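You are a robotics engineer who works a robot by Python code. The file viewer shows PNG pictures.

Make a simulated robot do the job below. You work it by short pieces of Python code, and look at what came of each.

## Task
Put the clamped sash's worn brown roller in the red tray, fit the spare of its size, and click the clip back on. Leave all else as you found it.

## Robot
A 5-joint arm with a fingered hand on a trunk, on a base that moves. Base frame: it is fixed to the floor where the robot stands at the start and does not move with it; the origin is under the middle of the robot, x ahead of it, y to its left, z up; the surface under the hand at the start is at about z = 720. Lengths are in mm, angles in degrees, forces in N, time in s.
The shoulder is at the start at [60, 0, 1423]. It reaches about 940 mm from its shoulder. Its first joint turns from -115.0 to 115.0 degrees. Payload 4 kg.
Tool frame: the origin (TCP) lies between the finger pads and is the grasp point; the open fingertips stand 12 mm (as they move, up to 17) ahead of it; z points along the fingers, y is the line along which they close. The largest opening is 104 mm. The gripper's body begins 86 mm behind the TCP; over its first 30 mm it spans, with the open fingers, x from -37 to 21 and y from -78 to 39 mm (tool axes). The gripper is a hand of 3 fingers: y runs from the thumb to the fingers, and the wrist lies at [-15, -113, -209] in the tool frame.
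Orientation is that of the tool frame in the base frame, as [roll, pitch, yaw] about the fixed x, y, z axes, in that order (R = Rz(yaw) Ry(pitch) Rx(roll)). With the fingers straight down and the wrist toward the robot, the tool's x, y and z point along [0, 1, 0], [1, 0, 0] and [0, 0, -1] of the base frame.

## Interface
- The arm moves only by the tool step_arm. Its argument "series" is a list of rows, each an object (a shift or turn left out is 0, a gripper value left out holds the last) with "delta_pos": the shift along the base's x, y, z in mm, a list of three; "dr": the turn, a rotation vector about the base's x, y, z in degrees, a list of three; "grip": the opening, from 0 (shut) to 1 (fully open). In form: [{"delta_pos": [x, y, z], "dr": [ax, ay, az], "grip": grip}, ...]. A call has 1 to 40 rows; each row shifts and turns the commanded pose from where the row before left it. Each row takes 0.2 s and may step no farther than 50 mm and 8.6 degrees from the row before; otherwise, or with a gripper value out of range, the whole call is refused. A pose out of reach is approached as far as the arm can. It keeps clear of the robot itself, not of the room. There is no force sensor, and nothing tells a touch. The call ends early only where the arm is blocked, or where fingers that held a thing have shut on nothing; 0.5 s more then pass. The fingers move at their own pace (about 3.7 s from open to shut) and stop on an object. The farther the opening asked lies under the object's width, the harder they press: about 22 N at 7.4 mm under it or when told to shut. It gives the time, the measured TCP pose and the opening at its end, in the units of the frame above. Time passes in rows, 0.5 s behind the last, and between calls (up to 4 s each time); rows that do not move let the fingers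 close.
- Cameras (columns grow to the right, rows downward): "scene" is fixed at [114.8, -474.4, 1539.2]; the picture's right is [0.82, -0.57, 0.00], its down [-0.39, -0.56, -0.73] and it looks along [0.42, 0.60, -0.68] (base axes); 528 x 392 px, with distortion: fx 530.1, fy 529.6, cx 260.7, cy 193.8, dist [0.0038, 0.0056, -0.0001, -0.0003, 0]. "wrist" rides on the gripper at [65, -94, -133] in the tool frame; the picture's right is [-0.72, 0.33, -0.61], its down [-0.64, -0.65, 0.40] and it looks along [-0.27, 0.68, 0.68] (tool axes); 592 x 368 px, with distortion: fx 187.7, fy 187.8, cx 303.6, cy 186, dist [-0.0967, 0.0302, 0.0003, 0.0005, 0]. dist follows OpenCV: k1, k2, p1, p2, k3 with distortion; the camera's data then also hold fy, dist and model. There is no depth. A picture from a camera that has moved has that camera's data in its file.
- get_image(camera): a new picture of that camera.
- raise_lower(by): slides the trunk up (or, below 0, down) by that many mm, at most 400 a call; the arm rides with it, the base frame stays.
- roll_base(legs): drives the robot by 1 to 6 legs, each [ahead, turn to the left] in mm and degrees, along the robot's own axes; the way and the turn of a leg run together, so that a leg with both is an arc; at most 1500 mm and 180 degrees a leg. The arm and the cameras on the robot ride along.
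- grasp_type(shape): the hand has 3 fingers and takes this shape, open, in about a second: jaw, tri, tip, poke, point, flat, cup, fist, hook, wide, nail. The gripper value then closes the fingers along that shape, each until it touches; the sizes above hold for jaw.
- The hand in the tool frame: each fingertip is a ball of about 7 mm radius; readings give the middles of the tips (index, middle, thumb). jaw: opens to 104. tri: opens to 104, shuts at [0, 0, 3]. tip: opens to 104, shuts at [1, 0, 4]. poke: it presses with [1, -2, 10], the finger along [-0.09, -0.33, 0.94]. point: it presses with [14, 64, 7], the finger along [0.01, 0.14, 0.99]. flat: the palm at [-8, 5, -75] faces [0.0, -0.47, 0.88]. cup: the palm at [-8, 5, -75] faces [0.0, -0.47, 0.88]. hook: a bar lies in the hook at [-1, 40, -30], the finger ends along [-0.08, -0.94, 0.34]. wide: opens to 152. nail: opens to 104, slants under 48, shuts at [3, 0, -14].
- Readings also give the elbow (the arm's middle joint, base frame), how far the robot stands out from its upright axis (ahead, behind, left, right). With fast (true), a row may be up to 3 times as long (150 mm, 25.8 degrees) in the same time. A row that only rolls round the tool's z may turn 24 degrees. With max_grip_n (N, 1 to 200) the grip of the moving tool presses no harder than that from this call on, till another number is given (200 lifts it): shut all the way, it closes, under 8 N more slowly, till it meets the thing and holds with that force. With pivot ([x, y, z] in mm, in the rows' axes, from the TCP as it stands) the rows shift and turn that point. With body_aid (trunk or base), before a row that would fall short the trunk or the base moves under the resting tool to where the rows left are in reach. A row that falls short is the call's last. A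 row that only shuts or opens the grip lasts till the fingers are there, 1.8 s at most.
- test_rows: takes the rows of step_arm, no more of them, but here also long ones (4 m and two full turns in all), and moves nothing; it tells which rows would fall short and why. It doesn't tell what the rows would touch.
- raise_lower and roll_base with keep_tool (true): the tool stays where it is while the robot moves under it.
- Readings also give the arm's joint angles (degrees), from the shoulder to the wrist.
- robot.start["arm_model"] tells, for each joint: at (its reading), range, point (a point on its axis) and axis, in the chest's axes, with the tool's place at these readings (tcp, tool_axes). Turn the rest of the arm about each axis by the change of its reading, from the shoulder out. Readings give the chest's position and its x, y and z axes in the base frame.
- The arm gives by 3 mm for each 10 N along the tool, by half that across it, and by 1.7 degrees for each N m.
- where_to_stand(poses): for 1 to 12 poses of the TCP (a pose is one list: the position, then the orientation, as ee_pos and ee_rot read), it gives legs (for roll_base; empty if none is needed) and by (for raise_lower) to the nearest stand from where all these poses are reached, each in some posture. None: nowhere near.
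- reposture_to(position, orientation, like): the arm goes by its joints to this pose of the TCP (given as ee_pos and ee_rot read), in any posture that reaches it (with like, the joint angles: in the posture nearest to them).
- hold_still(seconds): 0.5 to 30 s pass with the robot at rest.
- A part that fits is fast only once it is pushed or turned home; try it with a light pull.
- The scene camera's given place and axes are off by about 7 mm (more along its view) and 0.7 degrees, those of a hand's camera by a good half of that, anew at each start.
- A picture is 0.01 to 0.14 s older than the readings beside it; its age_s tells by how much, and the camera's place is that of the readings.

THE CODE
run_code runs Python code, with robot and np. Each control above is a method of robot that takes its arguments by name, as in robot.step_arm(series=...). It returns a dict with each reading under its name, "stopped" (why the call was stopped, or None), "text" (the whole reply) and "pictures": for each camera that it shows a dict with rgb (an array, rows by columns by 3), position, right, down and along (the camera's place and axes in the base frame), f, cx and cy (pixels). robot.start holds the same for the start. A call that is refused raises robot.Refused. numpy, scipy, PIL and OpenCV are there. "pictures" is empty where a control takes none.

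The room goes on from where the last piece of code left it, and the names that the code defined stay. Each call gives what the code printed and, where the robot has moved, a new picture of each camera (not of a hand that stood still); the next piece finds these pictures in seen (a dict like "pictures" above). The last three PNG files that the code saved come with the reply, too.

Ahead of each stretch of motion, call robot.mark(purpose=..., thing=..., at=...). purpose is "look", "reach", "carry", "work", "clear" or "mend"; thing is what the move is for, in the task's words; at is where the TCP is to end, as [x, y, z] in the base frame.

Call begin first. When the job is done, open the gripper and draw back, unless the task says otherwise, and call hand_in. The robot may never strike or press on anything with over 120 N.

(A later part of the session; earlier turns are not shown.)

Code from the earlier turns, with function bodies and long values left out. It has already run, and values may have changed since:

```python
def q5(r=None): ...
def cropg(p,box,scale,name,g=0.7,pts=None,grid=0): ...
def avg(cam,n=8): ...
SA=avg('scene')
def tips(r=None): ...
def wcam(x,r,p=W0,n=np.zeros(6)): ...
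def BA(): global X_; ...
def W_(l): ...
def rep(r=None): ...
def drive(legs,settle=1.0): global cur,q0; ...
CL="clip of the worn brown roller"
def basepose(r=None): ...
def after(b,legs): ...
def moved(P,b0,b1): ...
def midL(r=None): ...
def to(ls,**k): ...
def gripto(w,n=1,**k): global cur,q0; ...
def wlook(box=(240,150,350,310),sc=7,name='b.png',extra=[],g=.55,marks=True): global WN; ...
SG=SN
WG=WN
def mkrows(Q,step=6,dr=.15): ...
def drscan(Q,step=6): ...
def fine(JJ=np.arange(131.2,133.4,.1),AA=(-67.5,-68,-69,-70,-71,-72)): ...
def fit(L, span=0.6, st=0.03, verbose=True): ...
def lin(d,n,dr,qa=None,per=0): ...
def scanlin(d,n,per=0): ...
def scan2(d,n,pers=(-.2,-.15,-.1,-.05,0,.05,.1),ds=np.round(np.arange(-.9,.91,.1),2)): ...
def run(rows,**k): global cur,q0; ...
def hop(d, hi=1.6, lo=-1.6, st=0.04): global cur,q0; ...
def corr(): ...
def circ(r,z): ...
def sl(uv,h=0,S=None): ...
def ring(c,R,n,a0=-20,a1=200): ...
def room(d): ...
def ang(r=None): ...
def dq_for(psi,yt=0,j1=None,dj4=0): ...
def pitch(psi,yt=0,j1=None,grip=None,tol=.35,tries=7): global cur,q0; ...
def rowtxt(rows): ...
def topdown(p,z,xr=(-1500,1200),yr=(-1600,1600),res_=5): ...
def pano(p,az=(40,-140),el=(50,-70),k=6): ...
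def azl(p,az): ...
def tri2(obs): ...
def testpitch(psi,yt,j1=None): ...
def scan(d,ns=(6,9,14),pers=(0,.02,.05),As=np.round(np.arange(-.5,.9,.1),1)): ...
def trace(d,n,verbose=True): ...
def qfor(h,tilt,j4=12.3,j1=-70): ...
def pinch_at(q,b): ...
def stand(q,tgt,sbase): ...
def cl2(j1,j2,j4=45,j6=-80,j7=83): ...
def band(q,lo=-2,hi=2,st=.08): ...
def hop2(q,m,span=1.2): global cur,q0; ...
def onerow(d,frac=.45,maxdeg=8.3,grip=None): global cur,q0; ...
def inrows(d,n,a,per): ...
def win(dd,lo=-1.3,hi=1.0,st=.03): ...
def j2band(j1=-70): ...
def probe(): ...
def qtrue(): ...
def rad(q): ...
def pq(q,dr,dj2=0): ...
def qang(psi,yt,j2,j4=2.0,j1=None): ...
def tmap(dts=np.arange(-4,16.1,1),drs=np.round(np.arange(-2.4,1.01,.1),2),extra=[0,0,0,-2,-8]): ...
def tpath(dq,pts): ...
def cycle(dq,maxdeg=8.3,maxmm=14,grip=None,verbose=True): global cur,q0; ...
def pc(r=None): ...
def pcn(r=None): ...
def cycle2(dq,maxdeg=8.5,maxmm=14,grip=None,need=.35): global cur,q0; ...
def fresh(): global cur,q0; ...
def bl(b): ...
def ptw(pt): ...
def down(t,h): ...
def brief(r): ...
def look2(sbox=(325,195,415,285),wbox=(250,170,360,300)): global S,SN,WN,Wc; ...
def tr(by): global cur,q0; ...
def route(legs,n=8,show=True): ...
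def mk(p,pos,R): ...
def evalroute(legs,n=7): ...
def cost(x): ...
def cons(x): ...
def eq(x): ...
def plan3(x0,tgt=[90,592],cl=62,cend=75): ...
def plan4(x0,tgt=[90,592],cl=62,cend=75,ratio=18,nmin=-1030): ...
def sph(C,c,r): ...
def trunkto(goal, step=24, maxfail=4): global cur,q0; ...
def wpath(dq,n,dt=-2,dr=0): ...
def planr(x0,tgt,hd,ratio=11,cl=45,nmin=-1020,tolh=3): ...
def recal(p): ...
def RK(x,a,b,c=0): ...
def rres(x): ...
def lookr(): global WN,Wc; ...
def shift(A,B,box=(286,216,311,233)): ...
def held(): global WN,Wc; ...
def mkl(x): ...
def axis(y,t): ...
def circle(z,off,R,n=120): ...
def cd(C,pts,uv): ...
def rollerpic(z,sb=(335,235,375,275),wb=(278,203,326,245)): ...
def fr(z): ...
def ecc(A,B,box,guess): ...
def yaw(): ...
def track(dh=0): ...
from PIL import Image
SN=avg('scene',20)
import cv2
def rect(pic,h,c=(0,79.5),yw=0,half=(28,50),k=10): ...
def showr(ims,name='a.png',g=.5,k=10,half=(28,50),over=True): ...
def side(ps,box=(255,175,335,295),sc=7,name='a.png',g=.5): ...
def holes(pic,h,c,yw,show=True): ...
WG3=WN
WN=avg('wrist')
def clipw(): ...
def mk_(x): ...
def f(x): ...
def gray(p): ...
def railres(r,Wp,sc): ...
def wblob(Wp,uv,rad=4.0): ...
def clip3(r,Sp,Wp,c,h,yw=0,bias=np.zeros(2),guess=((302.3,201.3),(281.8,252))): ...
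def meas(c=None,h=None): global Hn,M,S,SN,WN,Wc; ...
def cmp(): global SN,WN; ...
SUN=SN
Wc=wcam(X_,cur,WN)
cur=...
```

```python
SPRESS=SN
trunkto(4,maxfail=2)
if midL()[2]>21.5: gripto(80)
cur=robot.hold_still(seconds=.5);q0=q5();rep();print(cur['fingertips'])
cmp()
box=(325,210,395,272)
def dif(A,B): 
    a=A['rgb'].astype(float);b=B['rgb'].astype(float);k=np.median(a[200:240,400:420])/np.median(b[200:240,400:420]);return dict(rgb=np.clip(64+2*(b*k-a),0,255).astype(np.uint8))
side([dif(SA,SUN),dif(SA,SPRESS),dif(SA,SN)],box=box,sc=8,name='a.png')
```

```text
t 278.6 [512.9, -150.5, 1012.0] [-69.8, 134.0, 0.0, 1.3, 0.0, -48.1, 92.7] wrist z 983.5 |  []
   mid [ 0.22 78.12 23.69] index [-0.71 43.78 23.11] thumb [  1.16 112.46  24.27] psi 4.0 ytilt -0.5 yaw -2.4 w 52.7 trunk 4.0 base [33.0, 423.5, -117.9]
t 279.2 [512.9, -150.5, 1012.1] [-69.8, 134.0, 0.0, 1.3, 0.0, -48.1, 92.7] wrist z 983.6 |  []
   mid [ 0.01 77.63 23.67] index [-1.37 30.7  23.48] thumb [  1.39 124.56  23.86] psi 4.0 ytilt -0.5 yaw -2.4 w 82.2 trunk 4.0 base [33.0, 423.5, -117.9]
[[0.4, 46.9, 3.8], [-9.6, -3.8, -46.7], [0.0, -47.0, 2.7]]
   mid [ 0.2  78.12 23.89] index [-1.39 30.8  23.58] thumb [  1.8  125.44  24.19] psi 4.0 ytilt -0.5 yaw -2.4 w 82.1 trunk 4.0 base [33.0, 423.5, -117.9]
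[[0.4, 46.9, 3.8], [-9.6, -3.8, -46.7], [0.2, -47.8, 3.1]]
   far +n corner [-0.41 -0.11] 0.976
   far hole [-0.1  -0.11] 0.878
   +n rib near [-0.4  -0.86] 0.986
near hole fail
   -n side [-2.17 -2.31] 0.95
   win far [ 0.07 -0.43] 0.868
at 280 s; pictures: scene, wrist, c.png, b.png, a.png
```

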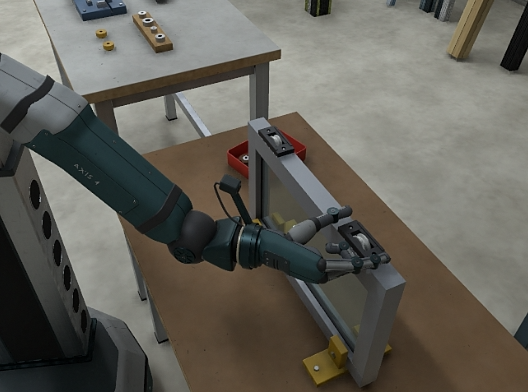

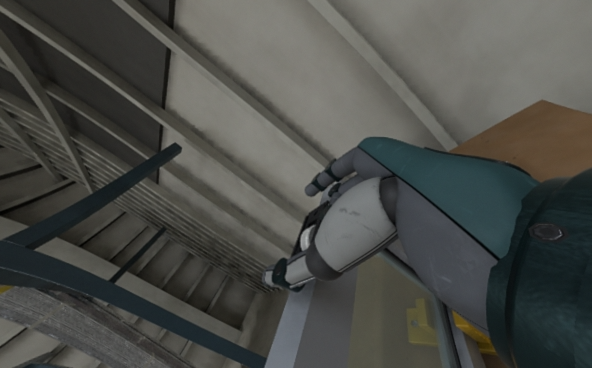

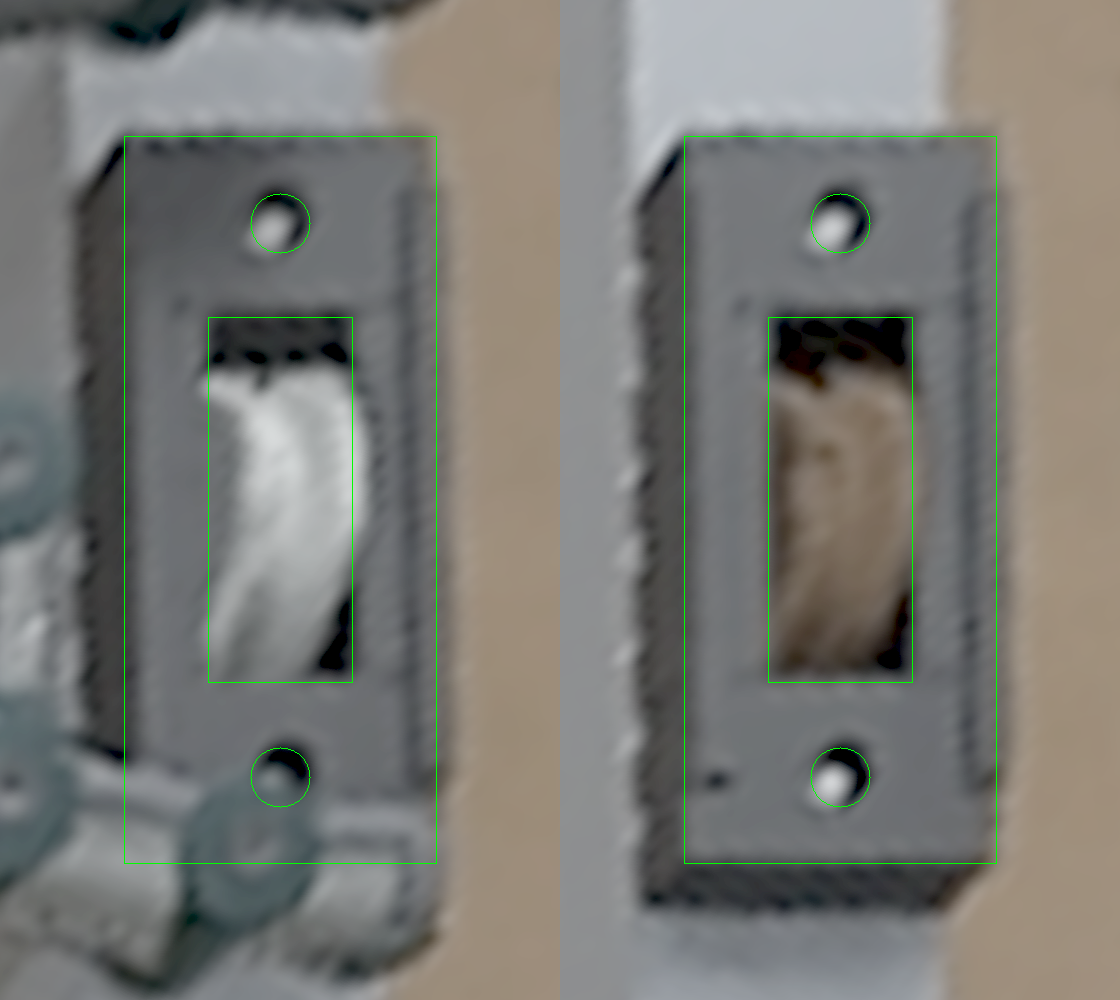

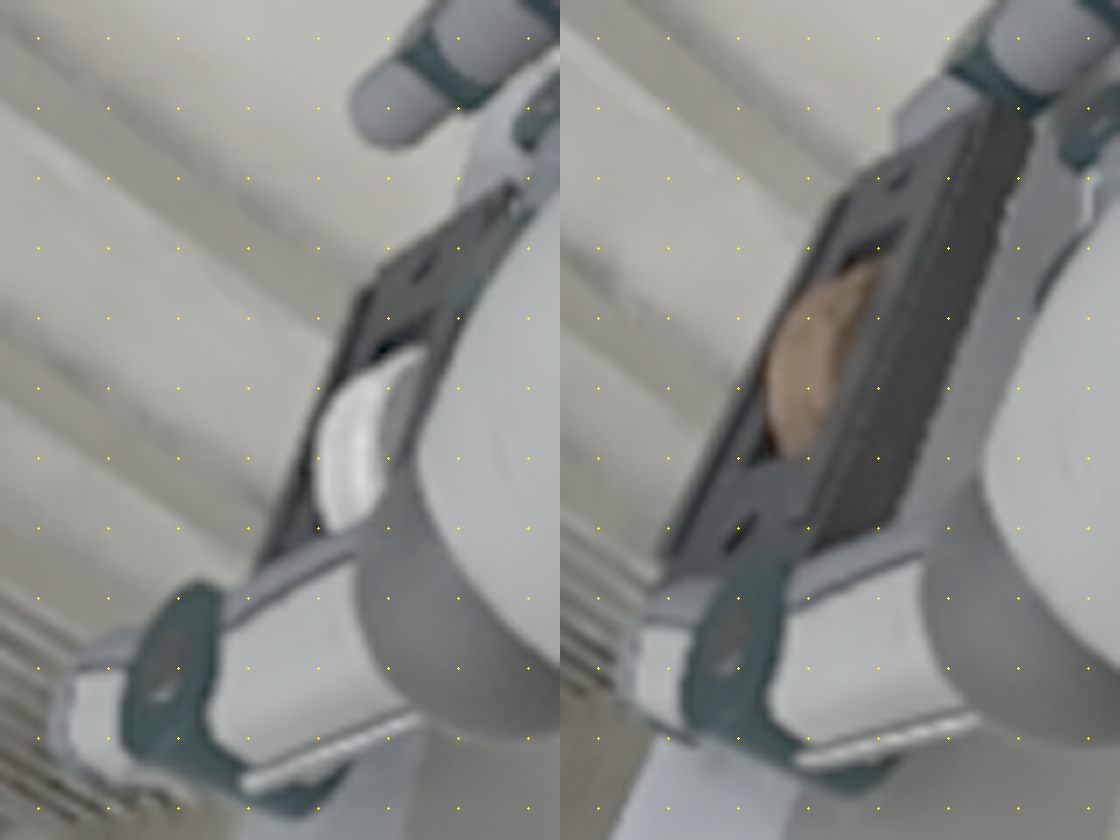

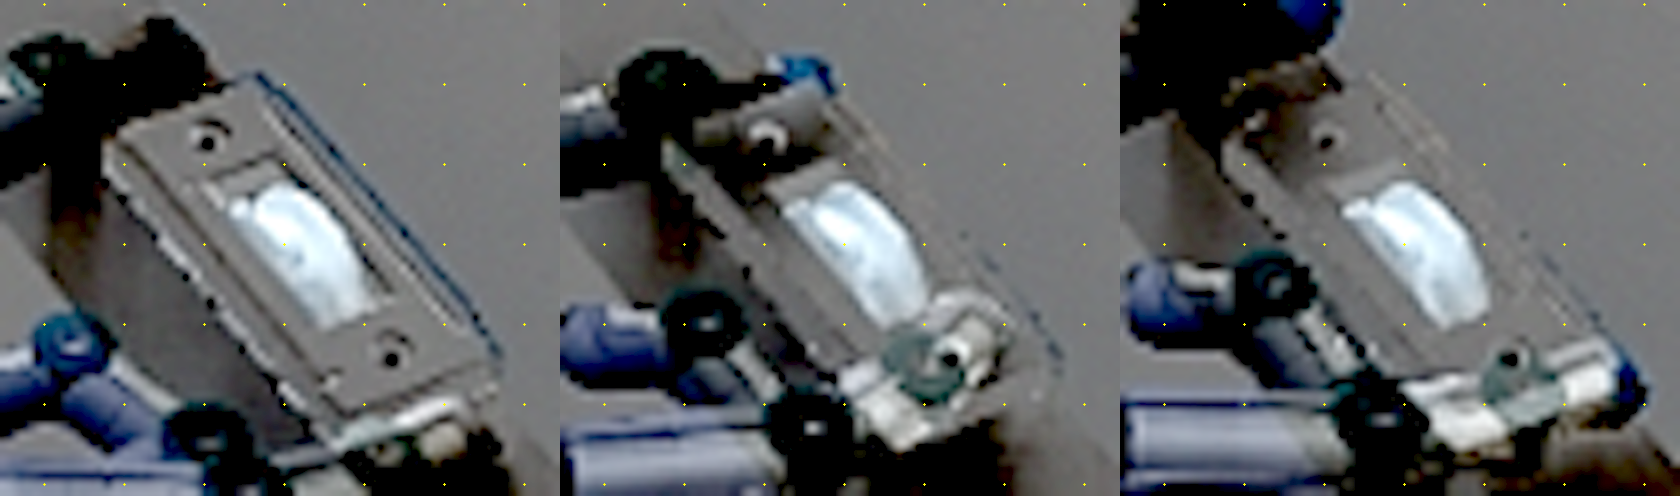

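```python
SDOWN=SN
robot.mark(purpose='work',thing=CL,at=[float(v) for v in np.array(cur['ee_pos'])+[0,0,-9]])
trunkto(18,maxfail=2)
ok=cur['trunk travel left (down, up)'][1]>=17
if ok:
    gripto(64,n=2,max_grip_n=3)
    cur=robot.hold_still(seconds=.8);q0=q5();rep();print(cur['fingertips'])
    SP0=avg('scene',16);WP0=avg('wrist',12)
    side([WP0,WG3,WG],name='b.png');showr([rect(SP0,8.4,(0.25,79.5),0),rect(SG,8.4,(0.25,79.5),0)],'c.png')
```

```text
t 280.6 [512.7, -150.3, 1000.4] [-69.8, 134.1, 0.0, 1.1, 0.0, -48.0, 92.7] wrist z 971.9 |  []
   mid [-0.01 78.19 12.09] index [-1.6  30.86 11.78] thumb [  1.58 125.51  12.39] psi 4.0 ytilt -0.5 yaw -2.4 w 82.1 trunk 18.0 base [33.0, 423.5, -117.9]
t 281.9 [512.9, -150.3, 1000.4] [-69.8, 134.0, 0.0, 1.2, 0.0, -48.0, 92.7] wrist z 971.9 |  []
   mid [ 0.95 79.49 12.05] index [-0.19 36.45 12.  ] thumb [  2.08 122.53  12.1 ] psi 4.0 ytilt -0.5 yaw -2.4 w 71.5 trunk 18.0 base [33.0, 423.5, -117.9]
[[0.5, 41.3, 4.8], [-9.5, -4.0, -52.5], [-0.1, -44.8, 3.5]]
   mid [ 0.96 79.39 12.05] index [-0.17 36.35 12.  ] thumb [  2.09 122.43  12.1 ] psi 4.0 ytilt -0.5 yaw -2.4 w 71.3 trunk 18.0 base [33.0, 423.5, -117.9]
[[0.5, 41.3, 4.8], [-9.2, -4.0, -52.6], [-0.1, -44.8, 3.5]]
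at 283 s; pictures: scene, wrist, b.png, c.png
```

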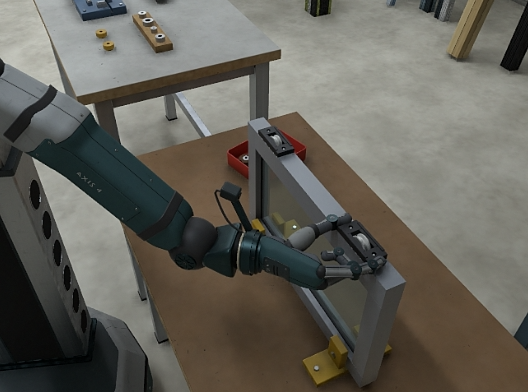

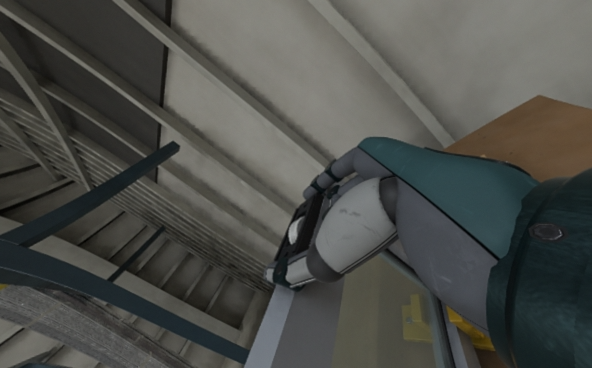

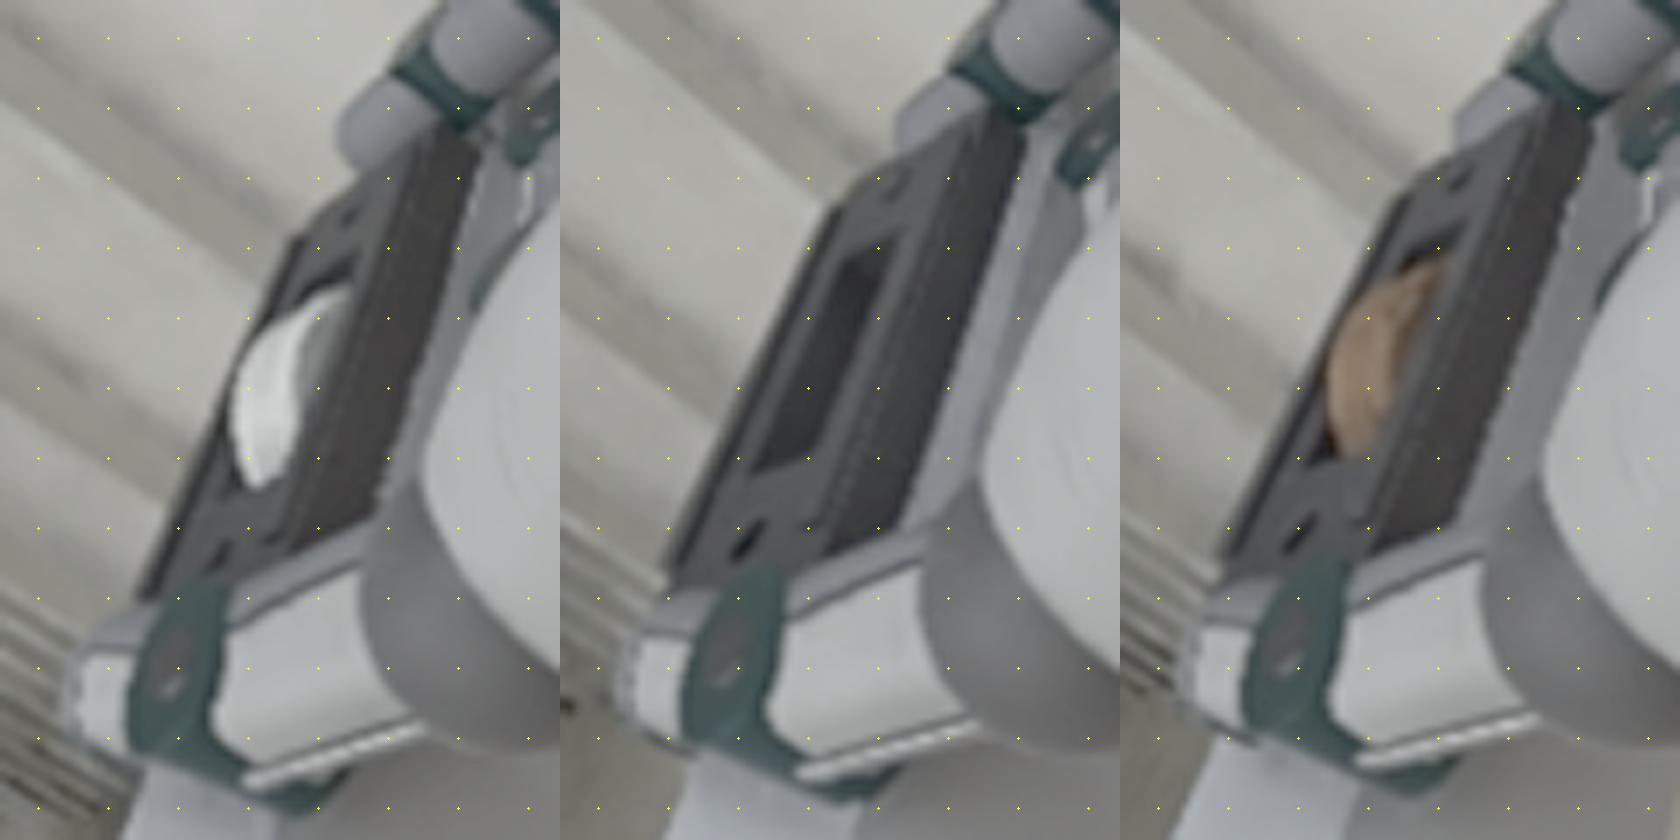

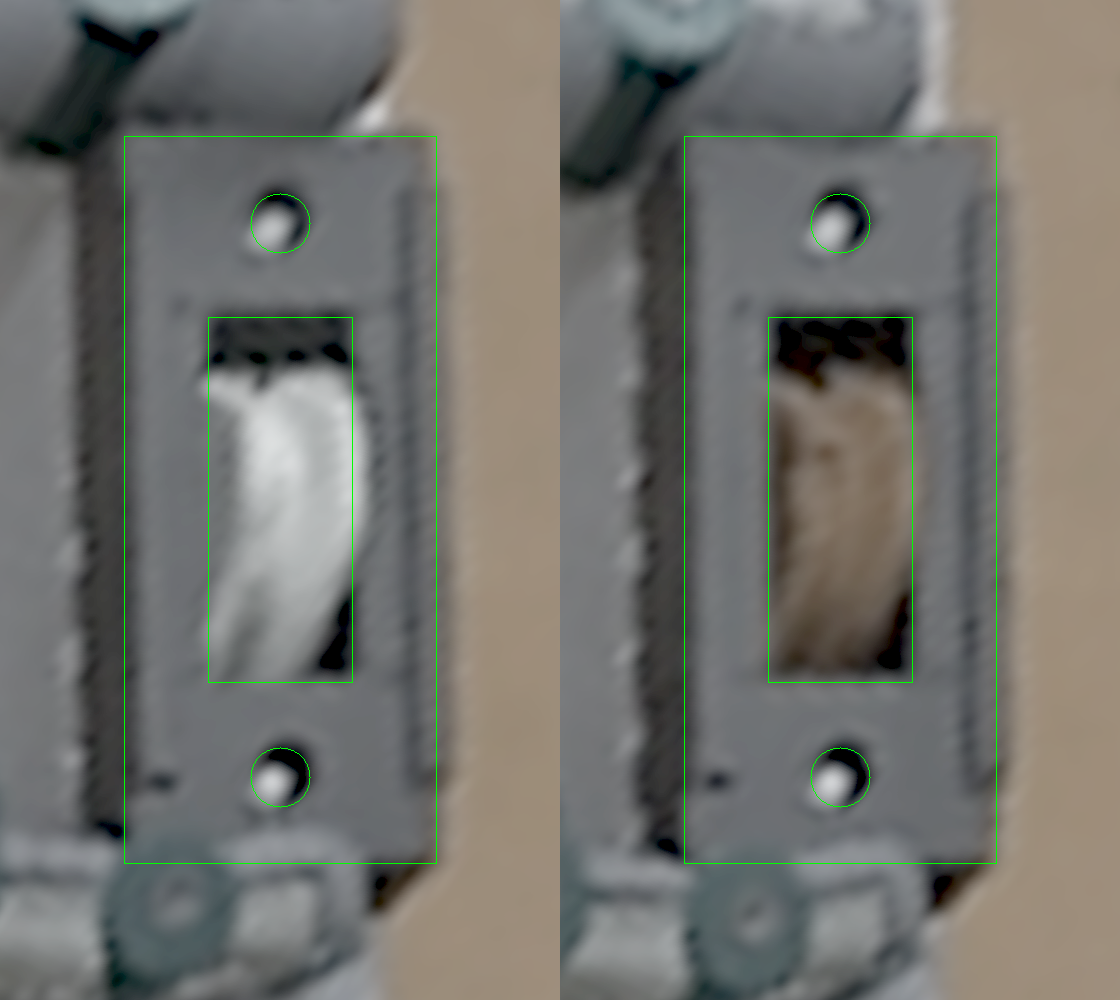

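```python
gripto(77)
trunkto(21.7,maxfail=2)
if cur['trunk travel left (down, up)'][1]>=20.5:
    gripto(64,n=2,max_grip_n=3)
    cur=robot.hold_still(seconds=.8);q0=q5();rep();print(cur['fingertips'])
    SP0=avg('scene',16);WP0=avg('wrist',12)
    trunkto(cur['trunk travel left (down, up)'][1]-4.5,maxfail=2);print(cur['fingertips'])
    SP1=avg('scene',16);WP1=avg('wrist',12)
    side([WP0,WP1,WG],name='b.png');showr([rect(SP0,8.4,(0.25,79.5),0),rect(SP1,8.4,(0.25,79.5),0),rect(SG,8.4,(0.25,79.5),0)],'c.png')
    side([dif(SDOWN,SP0),dif(SP0,SP1),dif(SG,SP1)],box=box,sc=8,name='a.png')
```

```text
t 283.8 [512.6, -150.5, 1000.3] [-69.8, 134.1, 0.0, 1.1, 0.0, -48.0, 92.7] wrist z 971.8 |  []
   mid [-0.28 78.29 11.52] index [-1.39 32.44 11.61] thumb [  0.82 124.13  11.44] psi 4.0 ytilt -0.5 yaw -2.4 w 77.0 trunk 18.0 base [33.0, 423.5, -117.9]
[[0.3, 45.1, 4.0], [-8.2, -4.6, -49.8], [-0.6, -46.6, 2.4]]
t 284.5 [512.9, -150.4, 1000.2] [-69.8, 133.7, 0.0, 1.8, 0.0, -48.4, 92.7] wrist z 971.7 | the arm was blocked []
t 285.3 [511.5, -150.1, 996.1] [-69.8, 134.2, 0.0, 0.8, 0.0, -47.8, 92.8] wrist z 967.2 |  []
   mid [-1.28 78.94  8.29] index [-2.62 32.66  7.41] thumb [  0.06 125.22   9.18] psi 4.1 ytilt -0.5 yaw -2.5 w 76.9 trunk 22.0 base [33.0, 423.5, -117.9]
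t 286.5 [514.1, -148.2, 995.3] [-69.9, 134.2, 0.0, 0.7, 0.0, -47.7, 92.8] wrist z 967.2 |  []
   mid [ 0.33 80.9   8.24] index [-0.32 37.94  7.81] thumb [  0.98 123.85   8.67] psi 3.9 ytilt -0.5 yaw -2.4 w 68.9 trunk 22.0 base [33.0, 423.5, -117.9]
[[1.5, 42.1, 3.9], [-9.1, -3.9, -52.2], [1.7, -43.8, 1.7]]
   mid [ 0.42 81.01  8.14] index [-0.24 38.05  7.71] thumb [  1.07 123.97   8.57] psi 3.9 ytilt -0.5 yaw -2.4 w 68.8 trunk 22.0 base [33.0, 423.5, -117.9]
[[1.5, 42.1, 3.9], [-8.4, -3.8, -52.2], [1.7, -43.8, 1.7]]
t 288.2 [514.1, -148.5, 998.1] [-69.9, 134.2, 0.0, 1.0, 0.0, -48.0, 92.8] wrist z 970.0 |  []
   mid [ 1.21 80.98  9.39] index [ 0.02 37.74  9.32] thumb [  2.4  124.22   9.46] psi 3.9 ytilt -0.5 yaw -2.4 w 69.6 trunk 18.0 base [33.0, 423.5, -117.9]
[[0.2, 42.0, 4.1], [-8.4, -3.8, -52.2], [-0.4, -44.5, 2.9]]
at 288 s; pictures: scene, wrist, b.png, c.png, a.png
```

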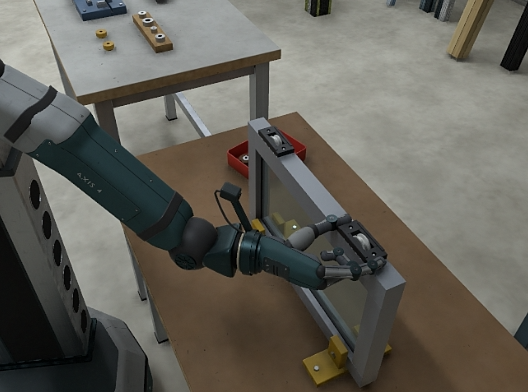

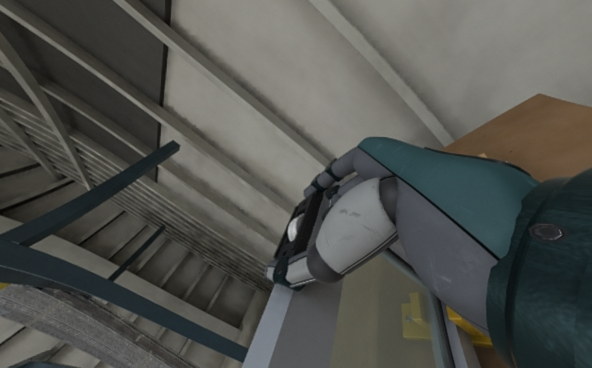

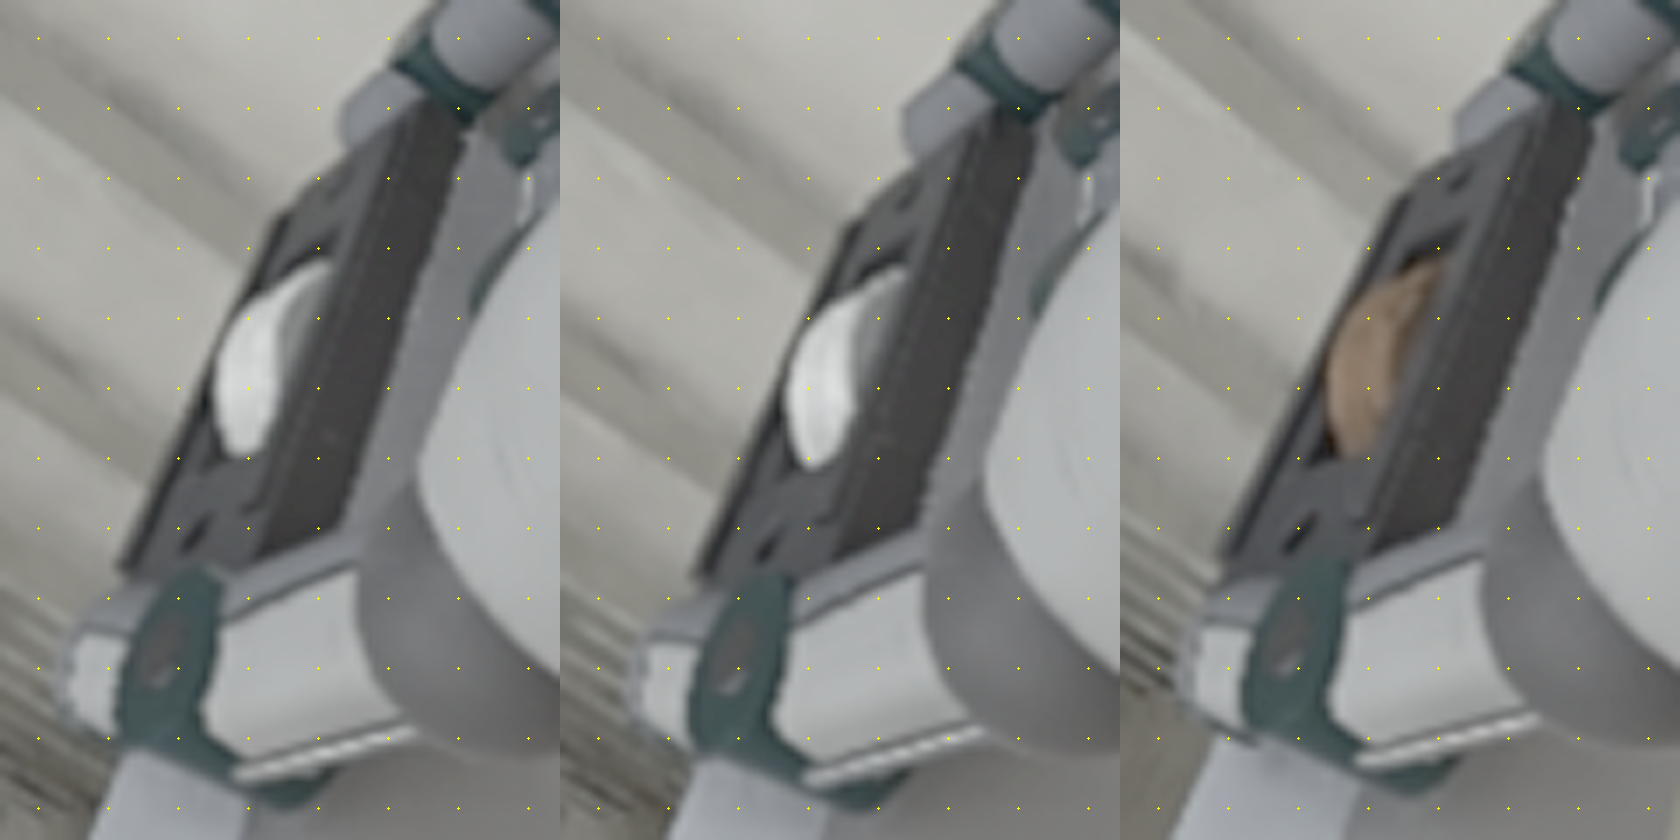

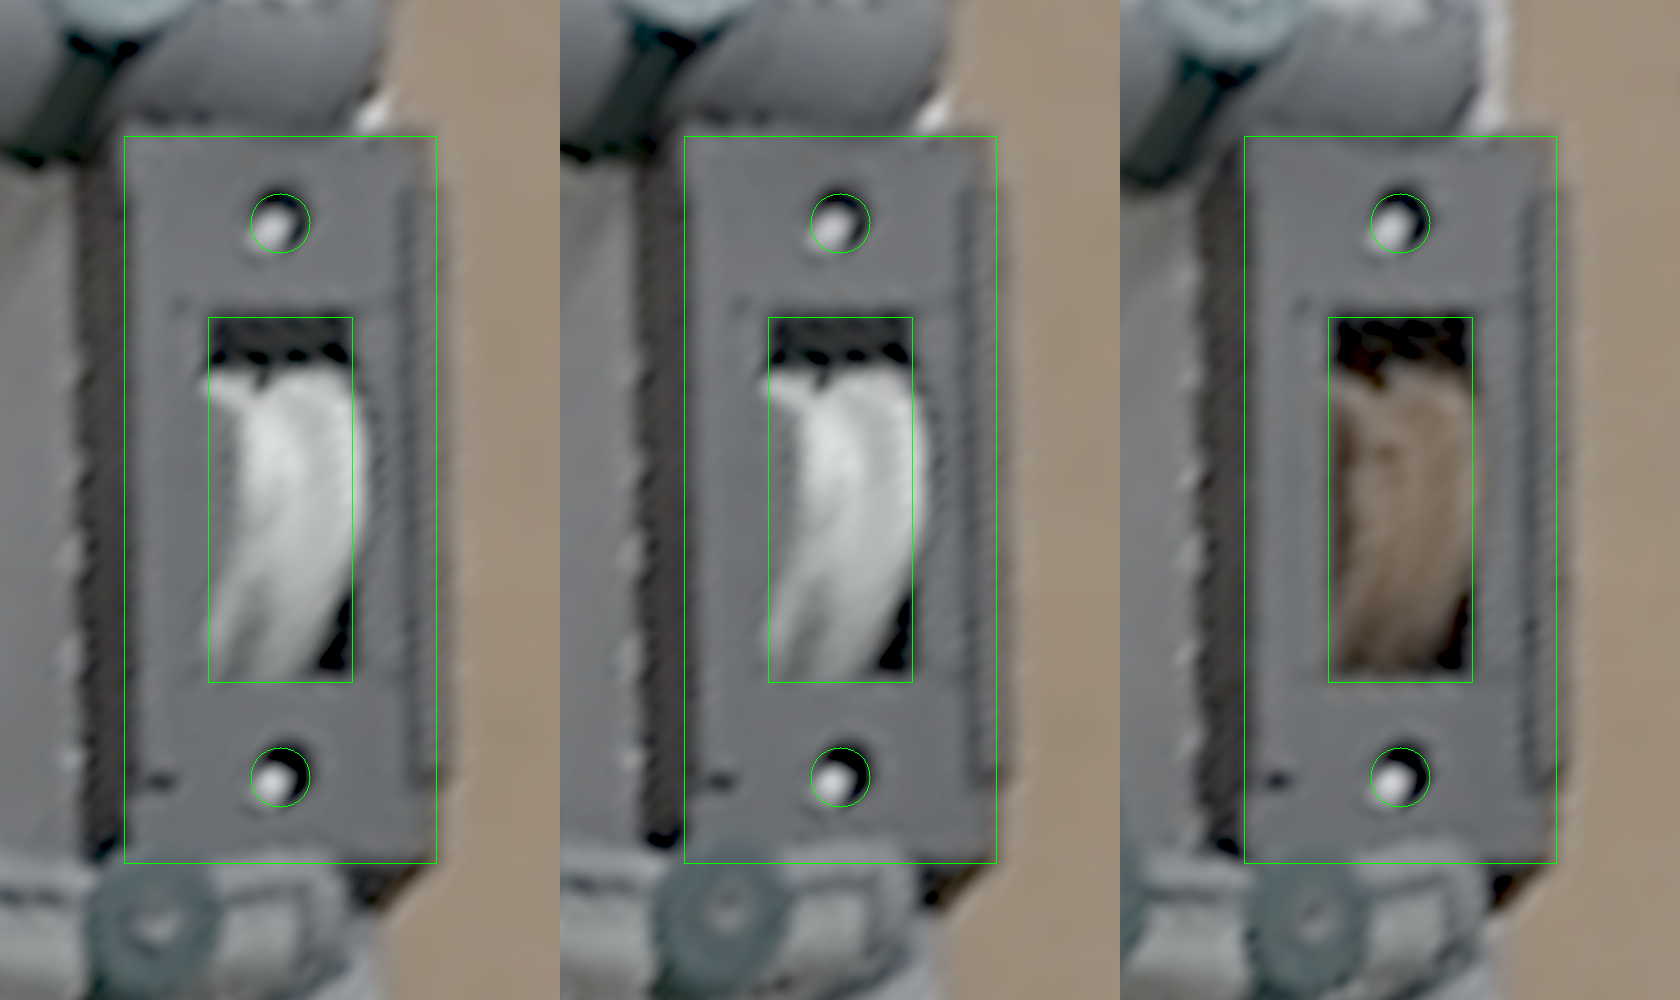

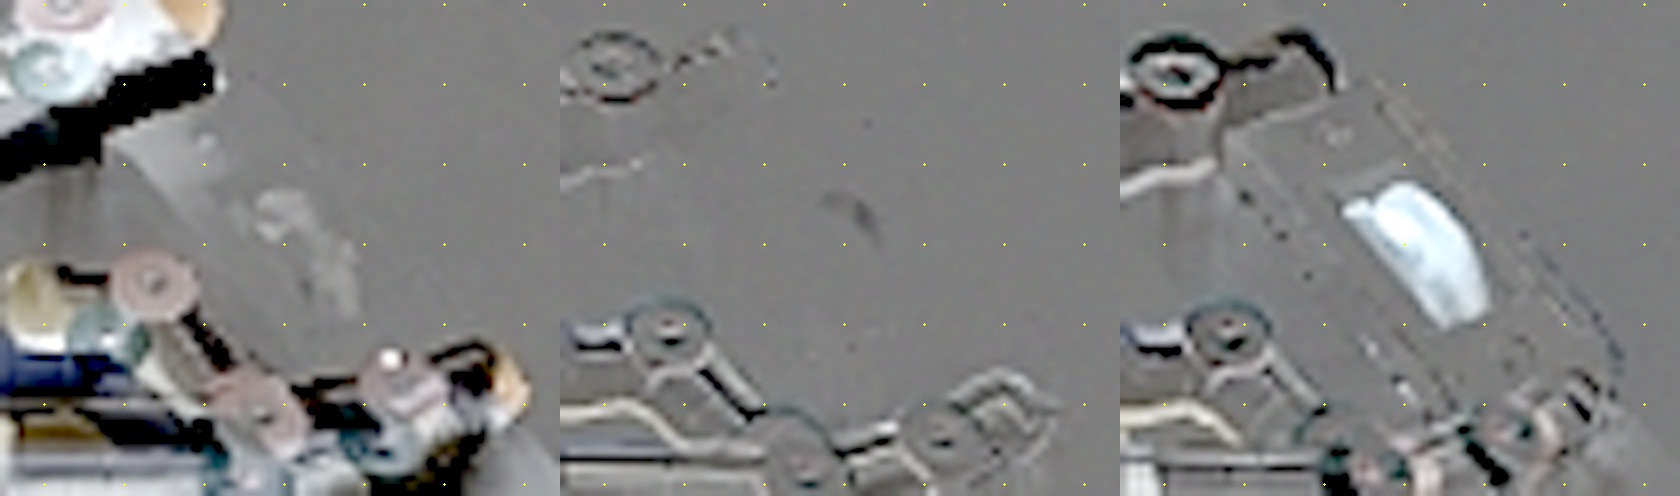

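```python
trunkto(14.8,maxfail=2);print(cur['fingertips'])
cur=robot.hold_still(seconds=.5);q0=q5();rep();print(cur['fingertips'])
SP2=avg('scene',16);WP2=avg('wrist',12)
side([WP0,WP1,WP2],name='b.png')
side([dif(SP0,SP1),dif(SP0,SP2),SP2],box=box,sc=8,name='a.png')
```

```text
t 289.0 [513.3, -150.2, 1002.3] [-69.8, 134.0, 0.0, 1.1, 0.0, -48.1, 92.8] wrist z 973.6 |  []
   mid [ 0.57 77.92 15.14] index [-0.63 38.64 14.  ] thumb [  1.77 117.2   16.28] psi 4.0 ytilt -0.5 yaw -2.4 w 65.4 trunk 14.0 base [33.0, 423.5, -117.9]
[[0.6, 39.3, 3.9], [-8.4, -3.8, -52.2], [2.3, -39.3, 3.2]]
   mid [ 0.36 78.64 15.44] index [-0.87 40.21 14.5 ] thumb [  1.59 117.07  16.38] psi 4.0 ytilt -0.5 yaw -2.4 w 63.4 trunk 14.0 base [33.0, 423.5, -117.9]
[[1.0, 37.6, 3.8], [-8.4, -3.8, -52.2], [2.3, -39.3, 3.2]]
at 290 s; pictures: scene, wrist, b.png, a.png
```

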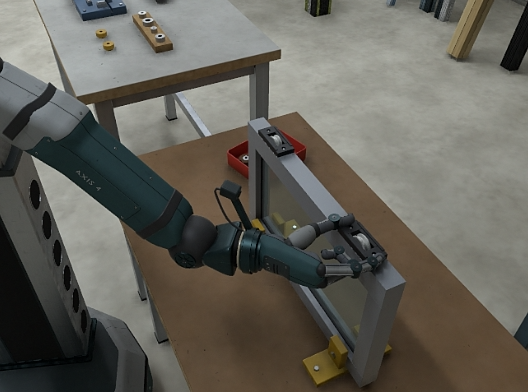

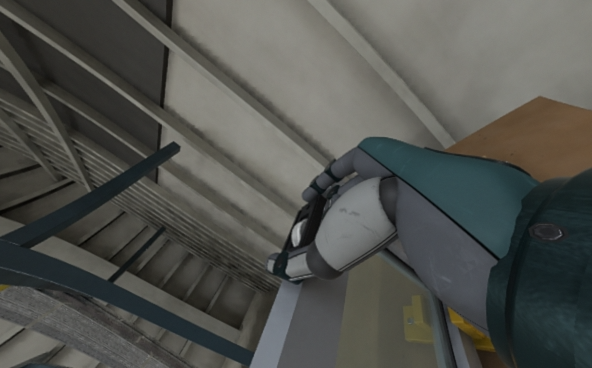

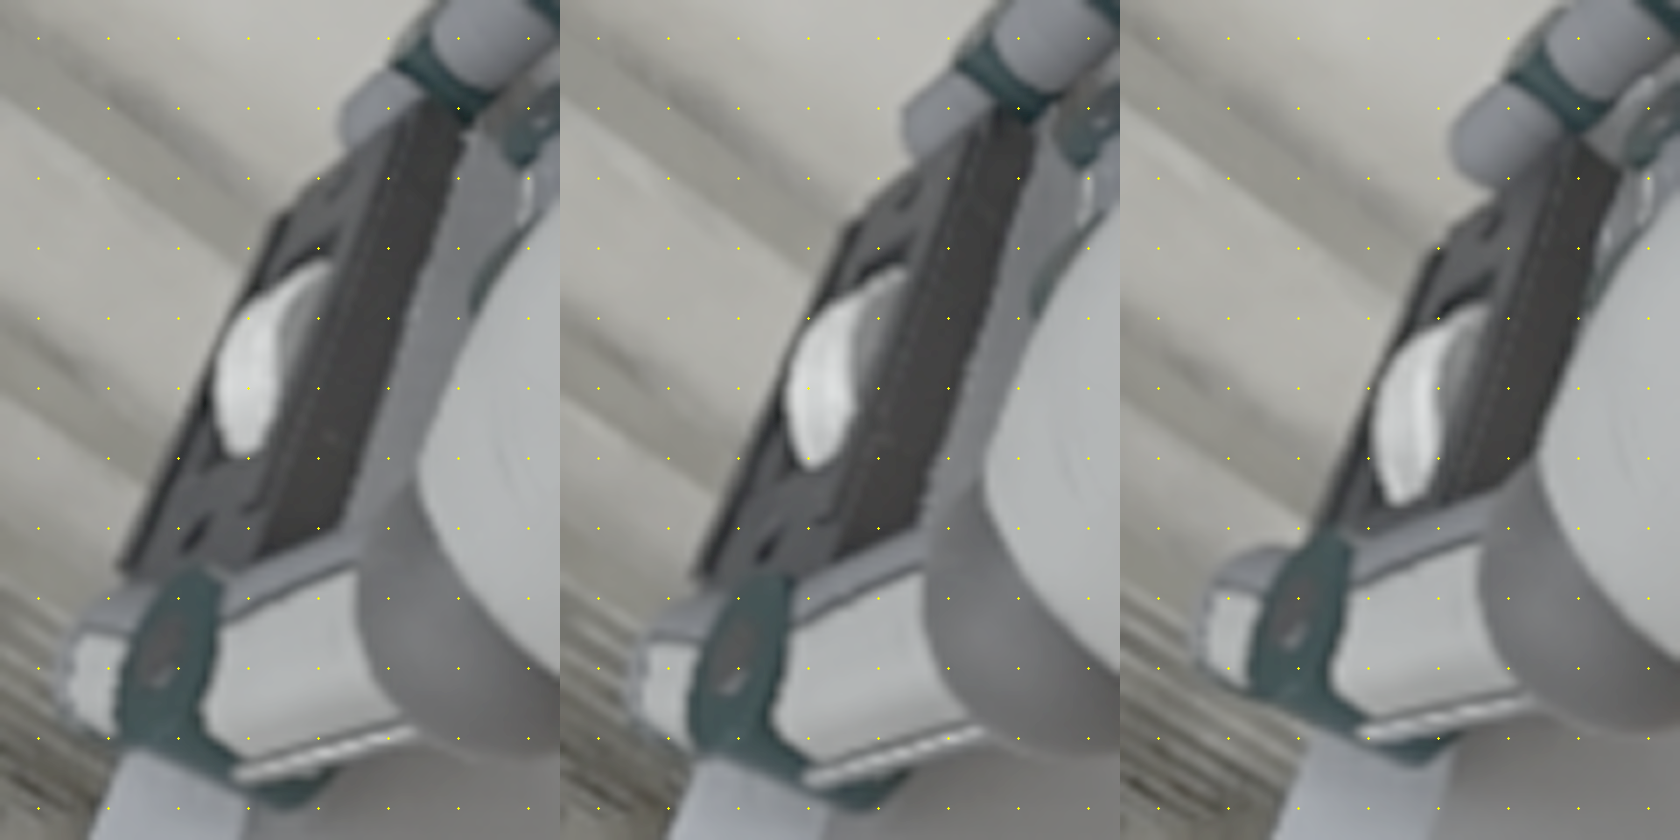

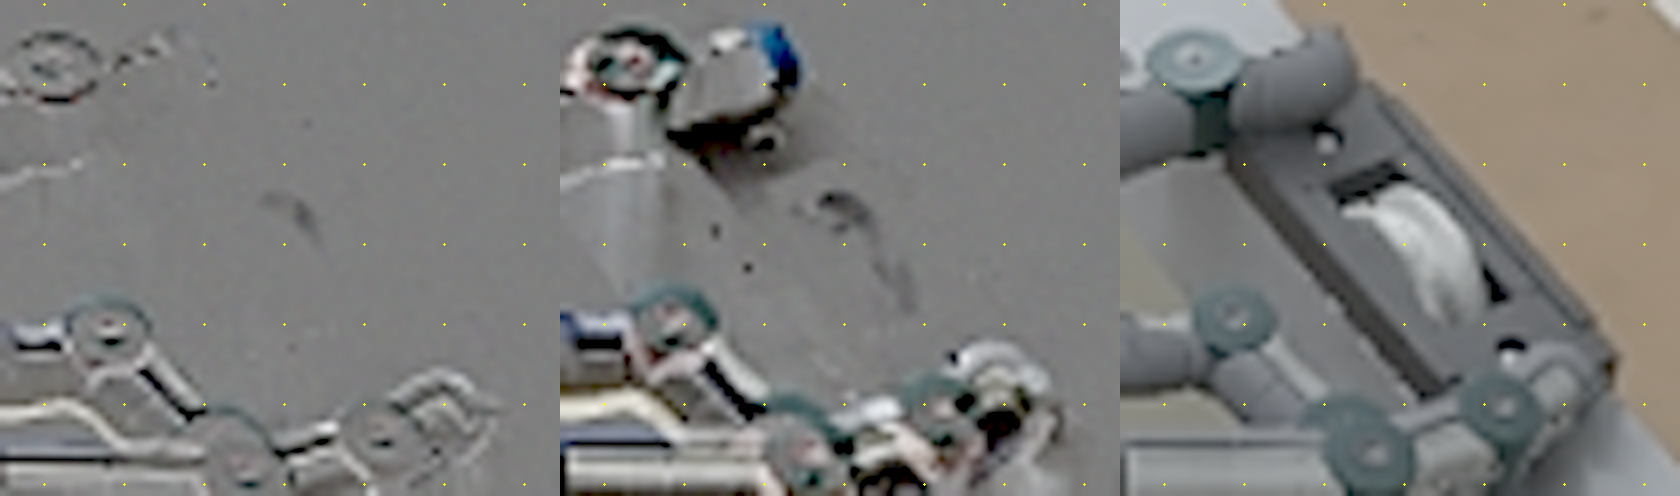

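```python
legs=[[200,-9.5]];b0=basepose()
robot.mark(purpose='clear',thing=CL,at=[float(v) for v in moved(np.array(cur['ee_pos']),b0,after(b0,legs))+np.array([0,0,13])])
trunkto(1,maxfail=3)
if midL()[2]>24:
    gripto(104,max_grip_n=200)
    o=route(legs,8)
    drive(legs)
SF=avg('scene',24)
showr([rect(SF,8.4,(0.25,79.5),0),rect(SA,8.4,(0.25,79.5),0)],'c.png')
st=robot.start['pictures']['scene']
Image.fromarray(np.hstack([cv2.resize(p['rgb'],None,fx=1.8,fy=1.8,interpolation=cv2.INTER_CUBIC) for p in (st,SF)])).save('a.png')
side([SA,SF,dif(SA,SF)],box=(215,100,425,392),sc=3,name='b.png',g=.7)
```

```text
t 290.4 [512.7, -150.9, 1016.1] [-69.7, 134.0, 0.0, 1.2, 0.0, -48.1, 92.7] wrist z 987.8 |  []
   mid [-0.34 77.85 28.35] index [-1.76 38.58 27.86] thumb [  1.07 117.13  28.85] psi 3.9 ytilt -0.5 yaw -2.5 w 65.6 trunk 1.0 base [33.0, 423.5, -117.9]
t 291.4 [512.8, -150.6, 1016.3] [-69.7, 134.1, 0.0, 1.1, 0.0, -48.1, 92.7] wrist z 988.0 |  []
   mid [-1.48 79.37 27.63] index [-4.2  20.39 26.49] thumb [  1.24 138.35  28.77] psi 3.9 ytilt -0.5 yaw -2.5 w 92.0 trunk 1.0 base [33.0, 423.5, -117.9]
[[-0.6, 57.2, 1.5], [-8.9, -3.9, -47.6], [0.7, -60.9, 2.0]]
[-574.  548. -110.] roller [-19.  43.  28.] roller -9 rib 1093 legs 371 880
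[-583.  524. -112.] roller [-38.   8.  28.] roller 10 rib 1070 legs 388 861
[-593.  501. -113.] roller [-58. -26.  28.] thumb 32 rib 1048 legs 407 844
[-602.  478. -114.] roller [-79. -60.  28.] thumb 62 rib 1025 legs 427 827
[-613.  455. -115.] roller [-101.  -94.   28.] thumb 99 rib 1003 legs 447 811
[-624.  433. -116.] roller [-123. -127.   28.] thumb 137 rib 982 legs 469 796
[-635.  411. -118.] roller [-147. -159.   28.] thumb 176 rib 961 legs 490 782
[-647.  389. -119.] roller [-170. -191.   28.] thumb 216 rib 940 legs 513 769

t 293.3 [305.6, -389.2, 1016.1] [-69.8, 134.0, 0.0, 1.1, 0.0, -48.1, 92.7] wrist z 987.7 |  []
   mid [-169.28 -187.94   27.72] index [-181.51 -245.71   26.62] thumb [-157.06 -130.18   28.83] psi 3.8 ytilt -0.4 yaw -11.8 w 92.0 trunk 1.0 base [-76.9, 256.4, -127.5]
at 295 s; pictures: scene, wrist, c.png, a.png, b.png
```

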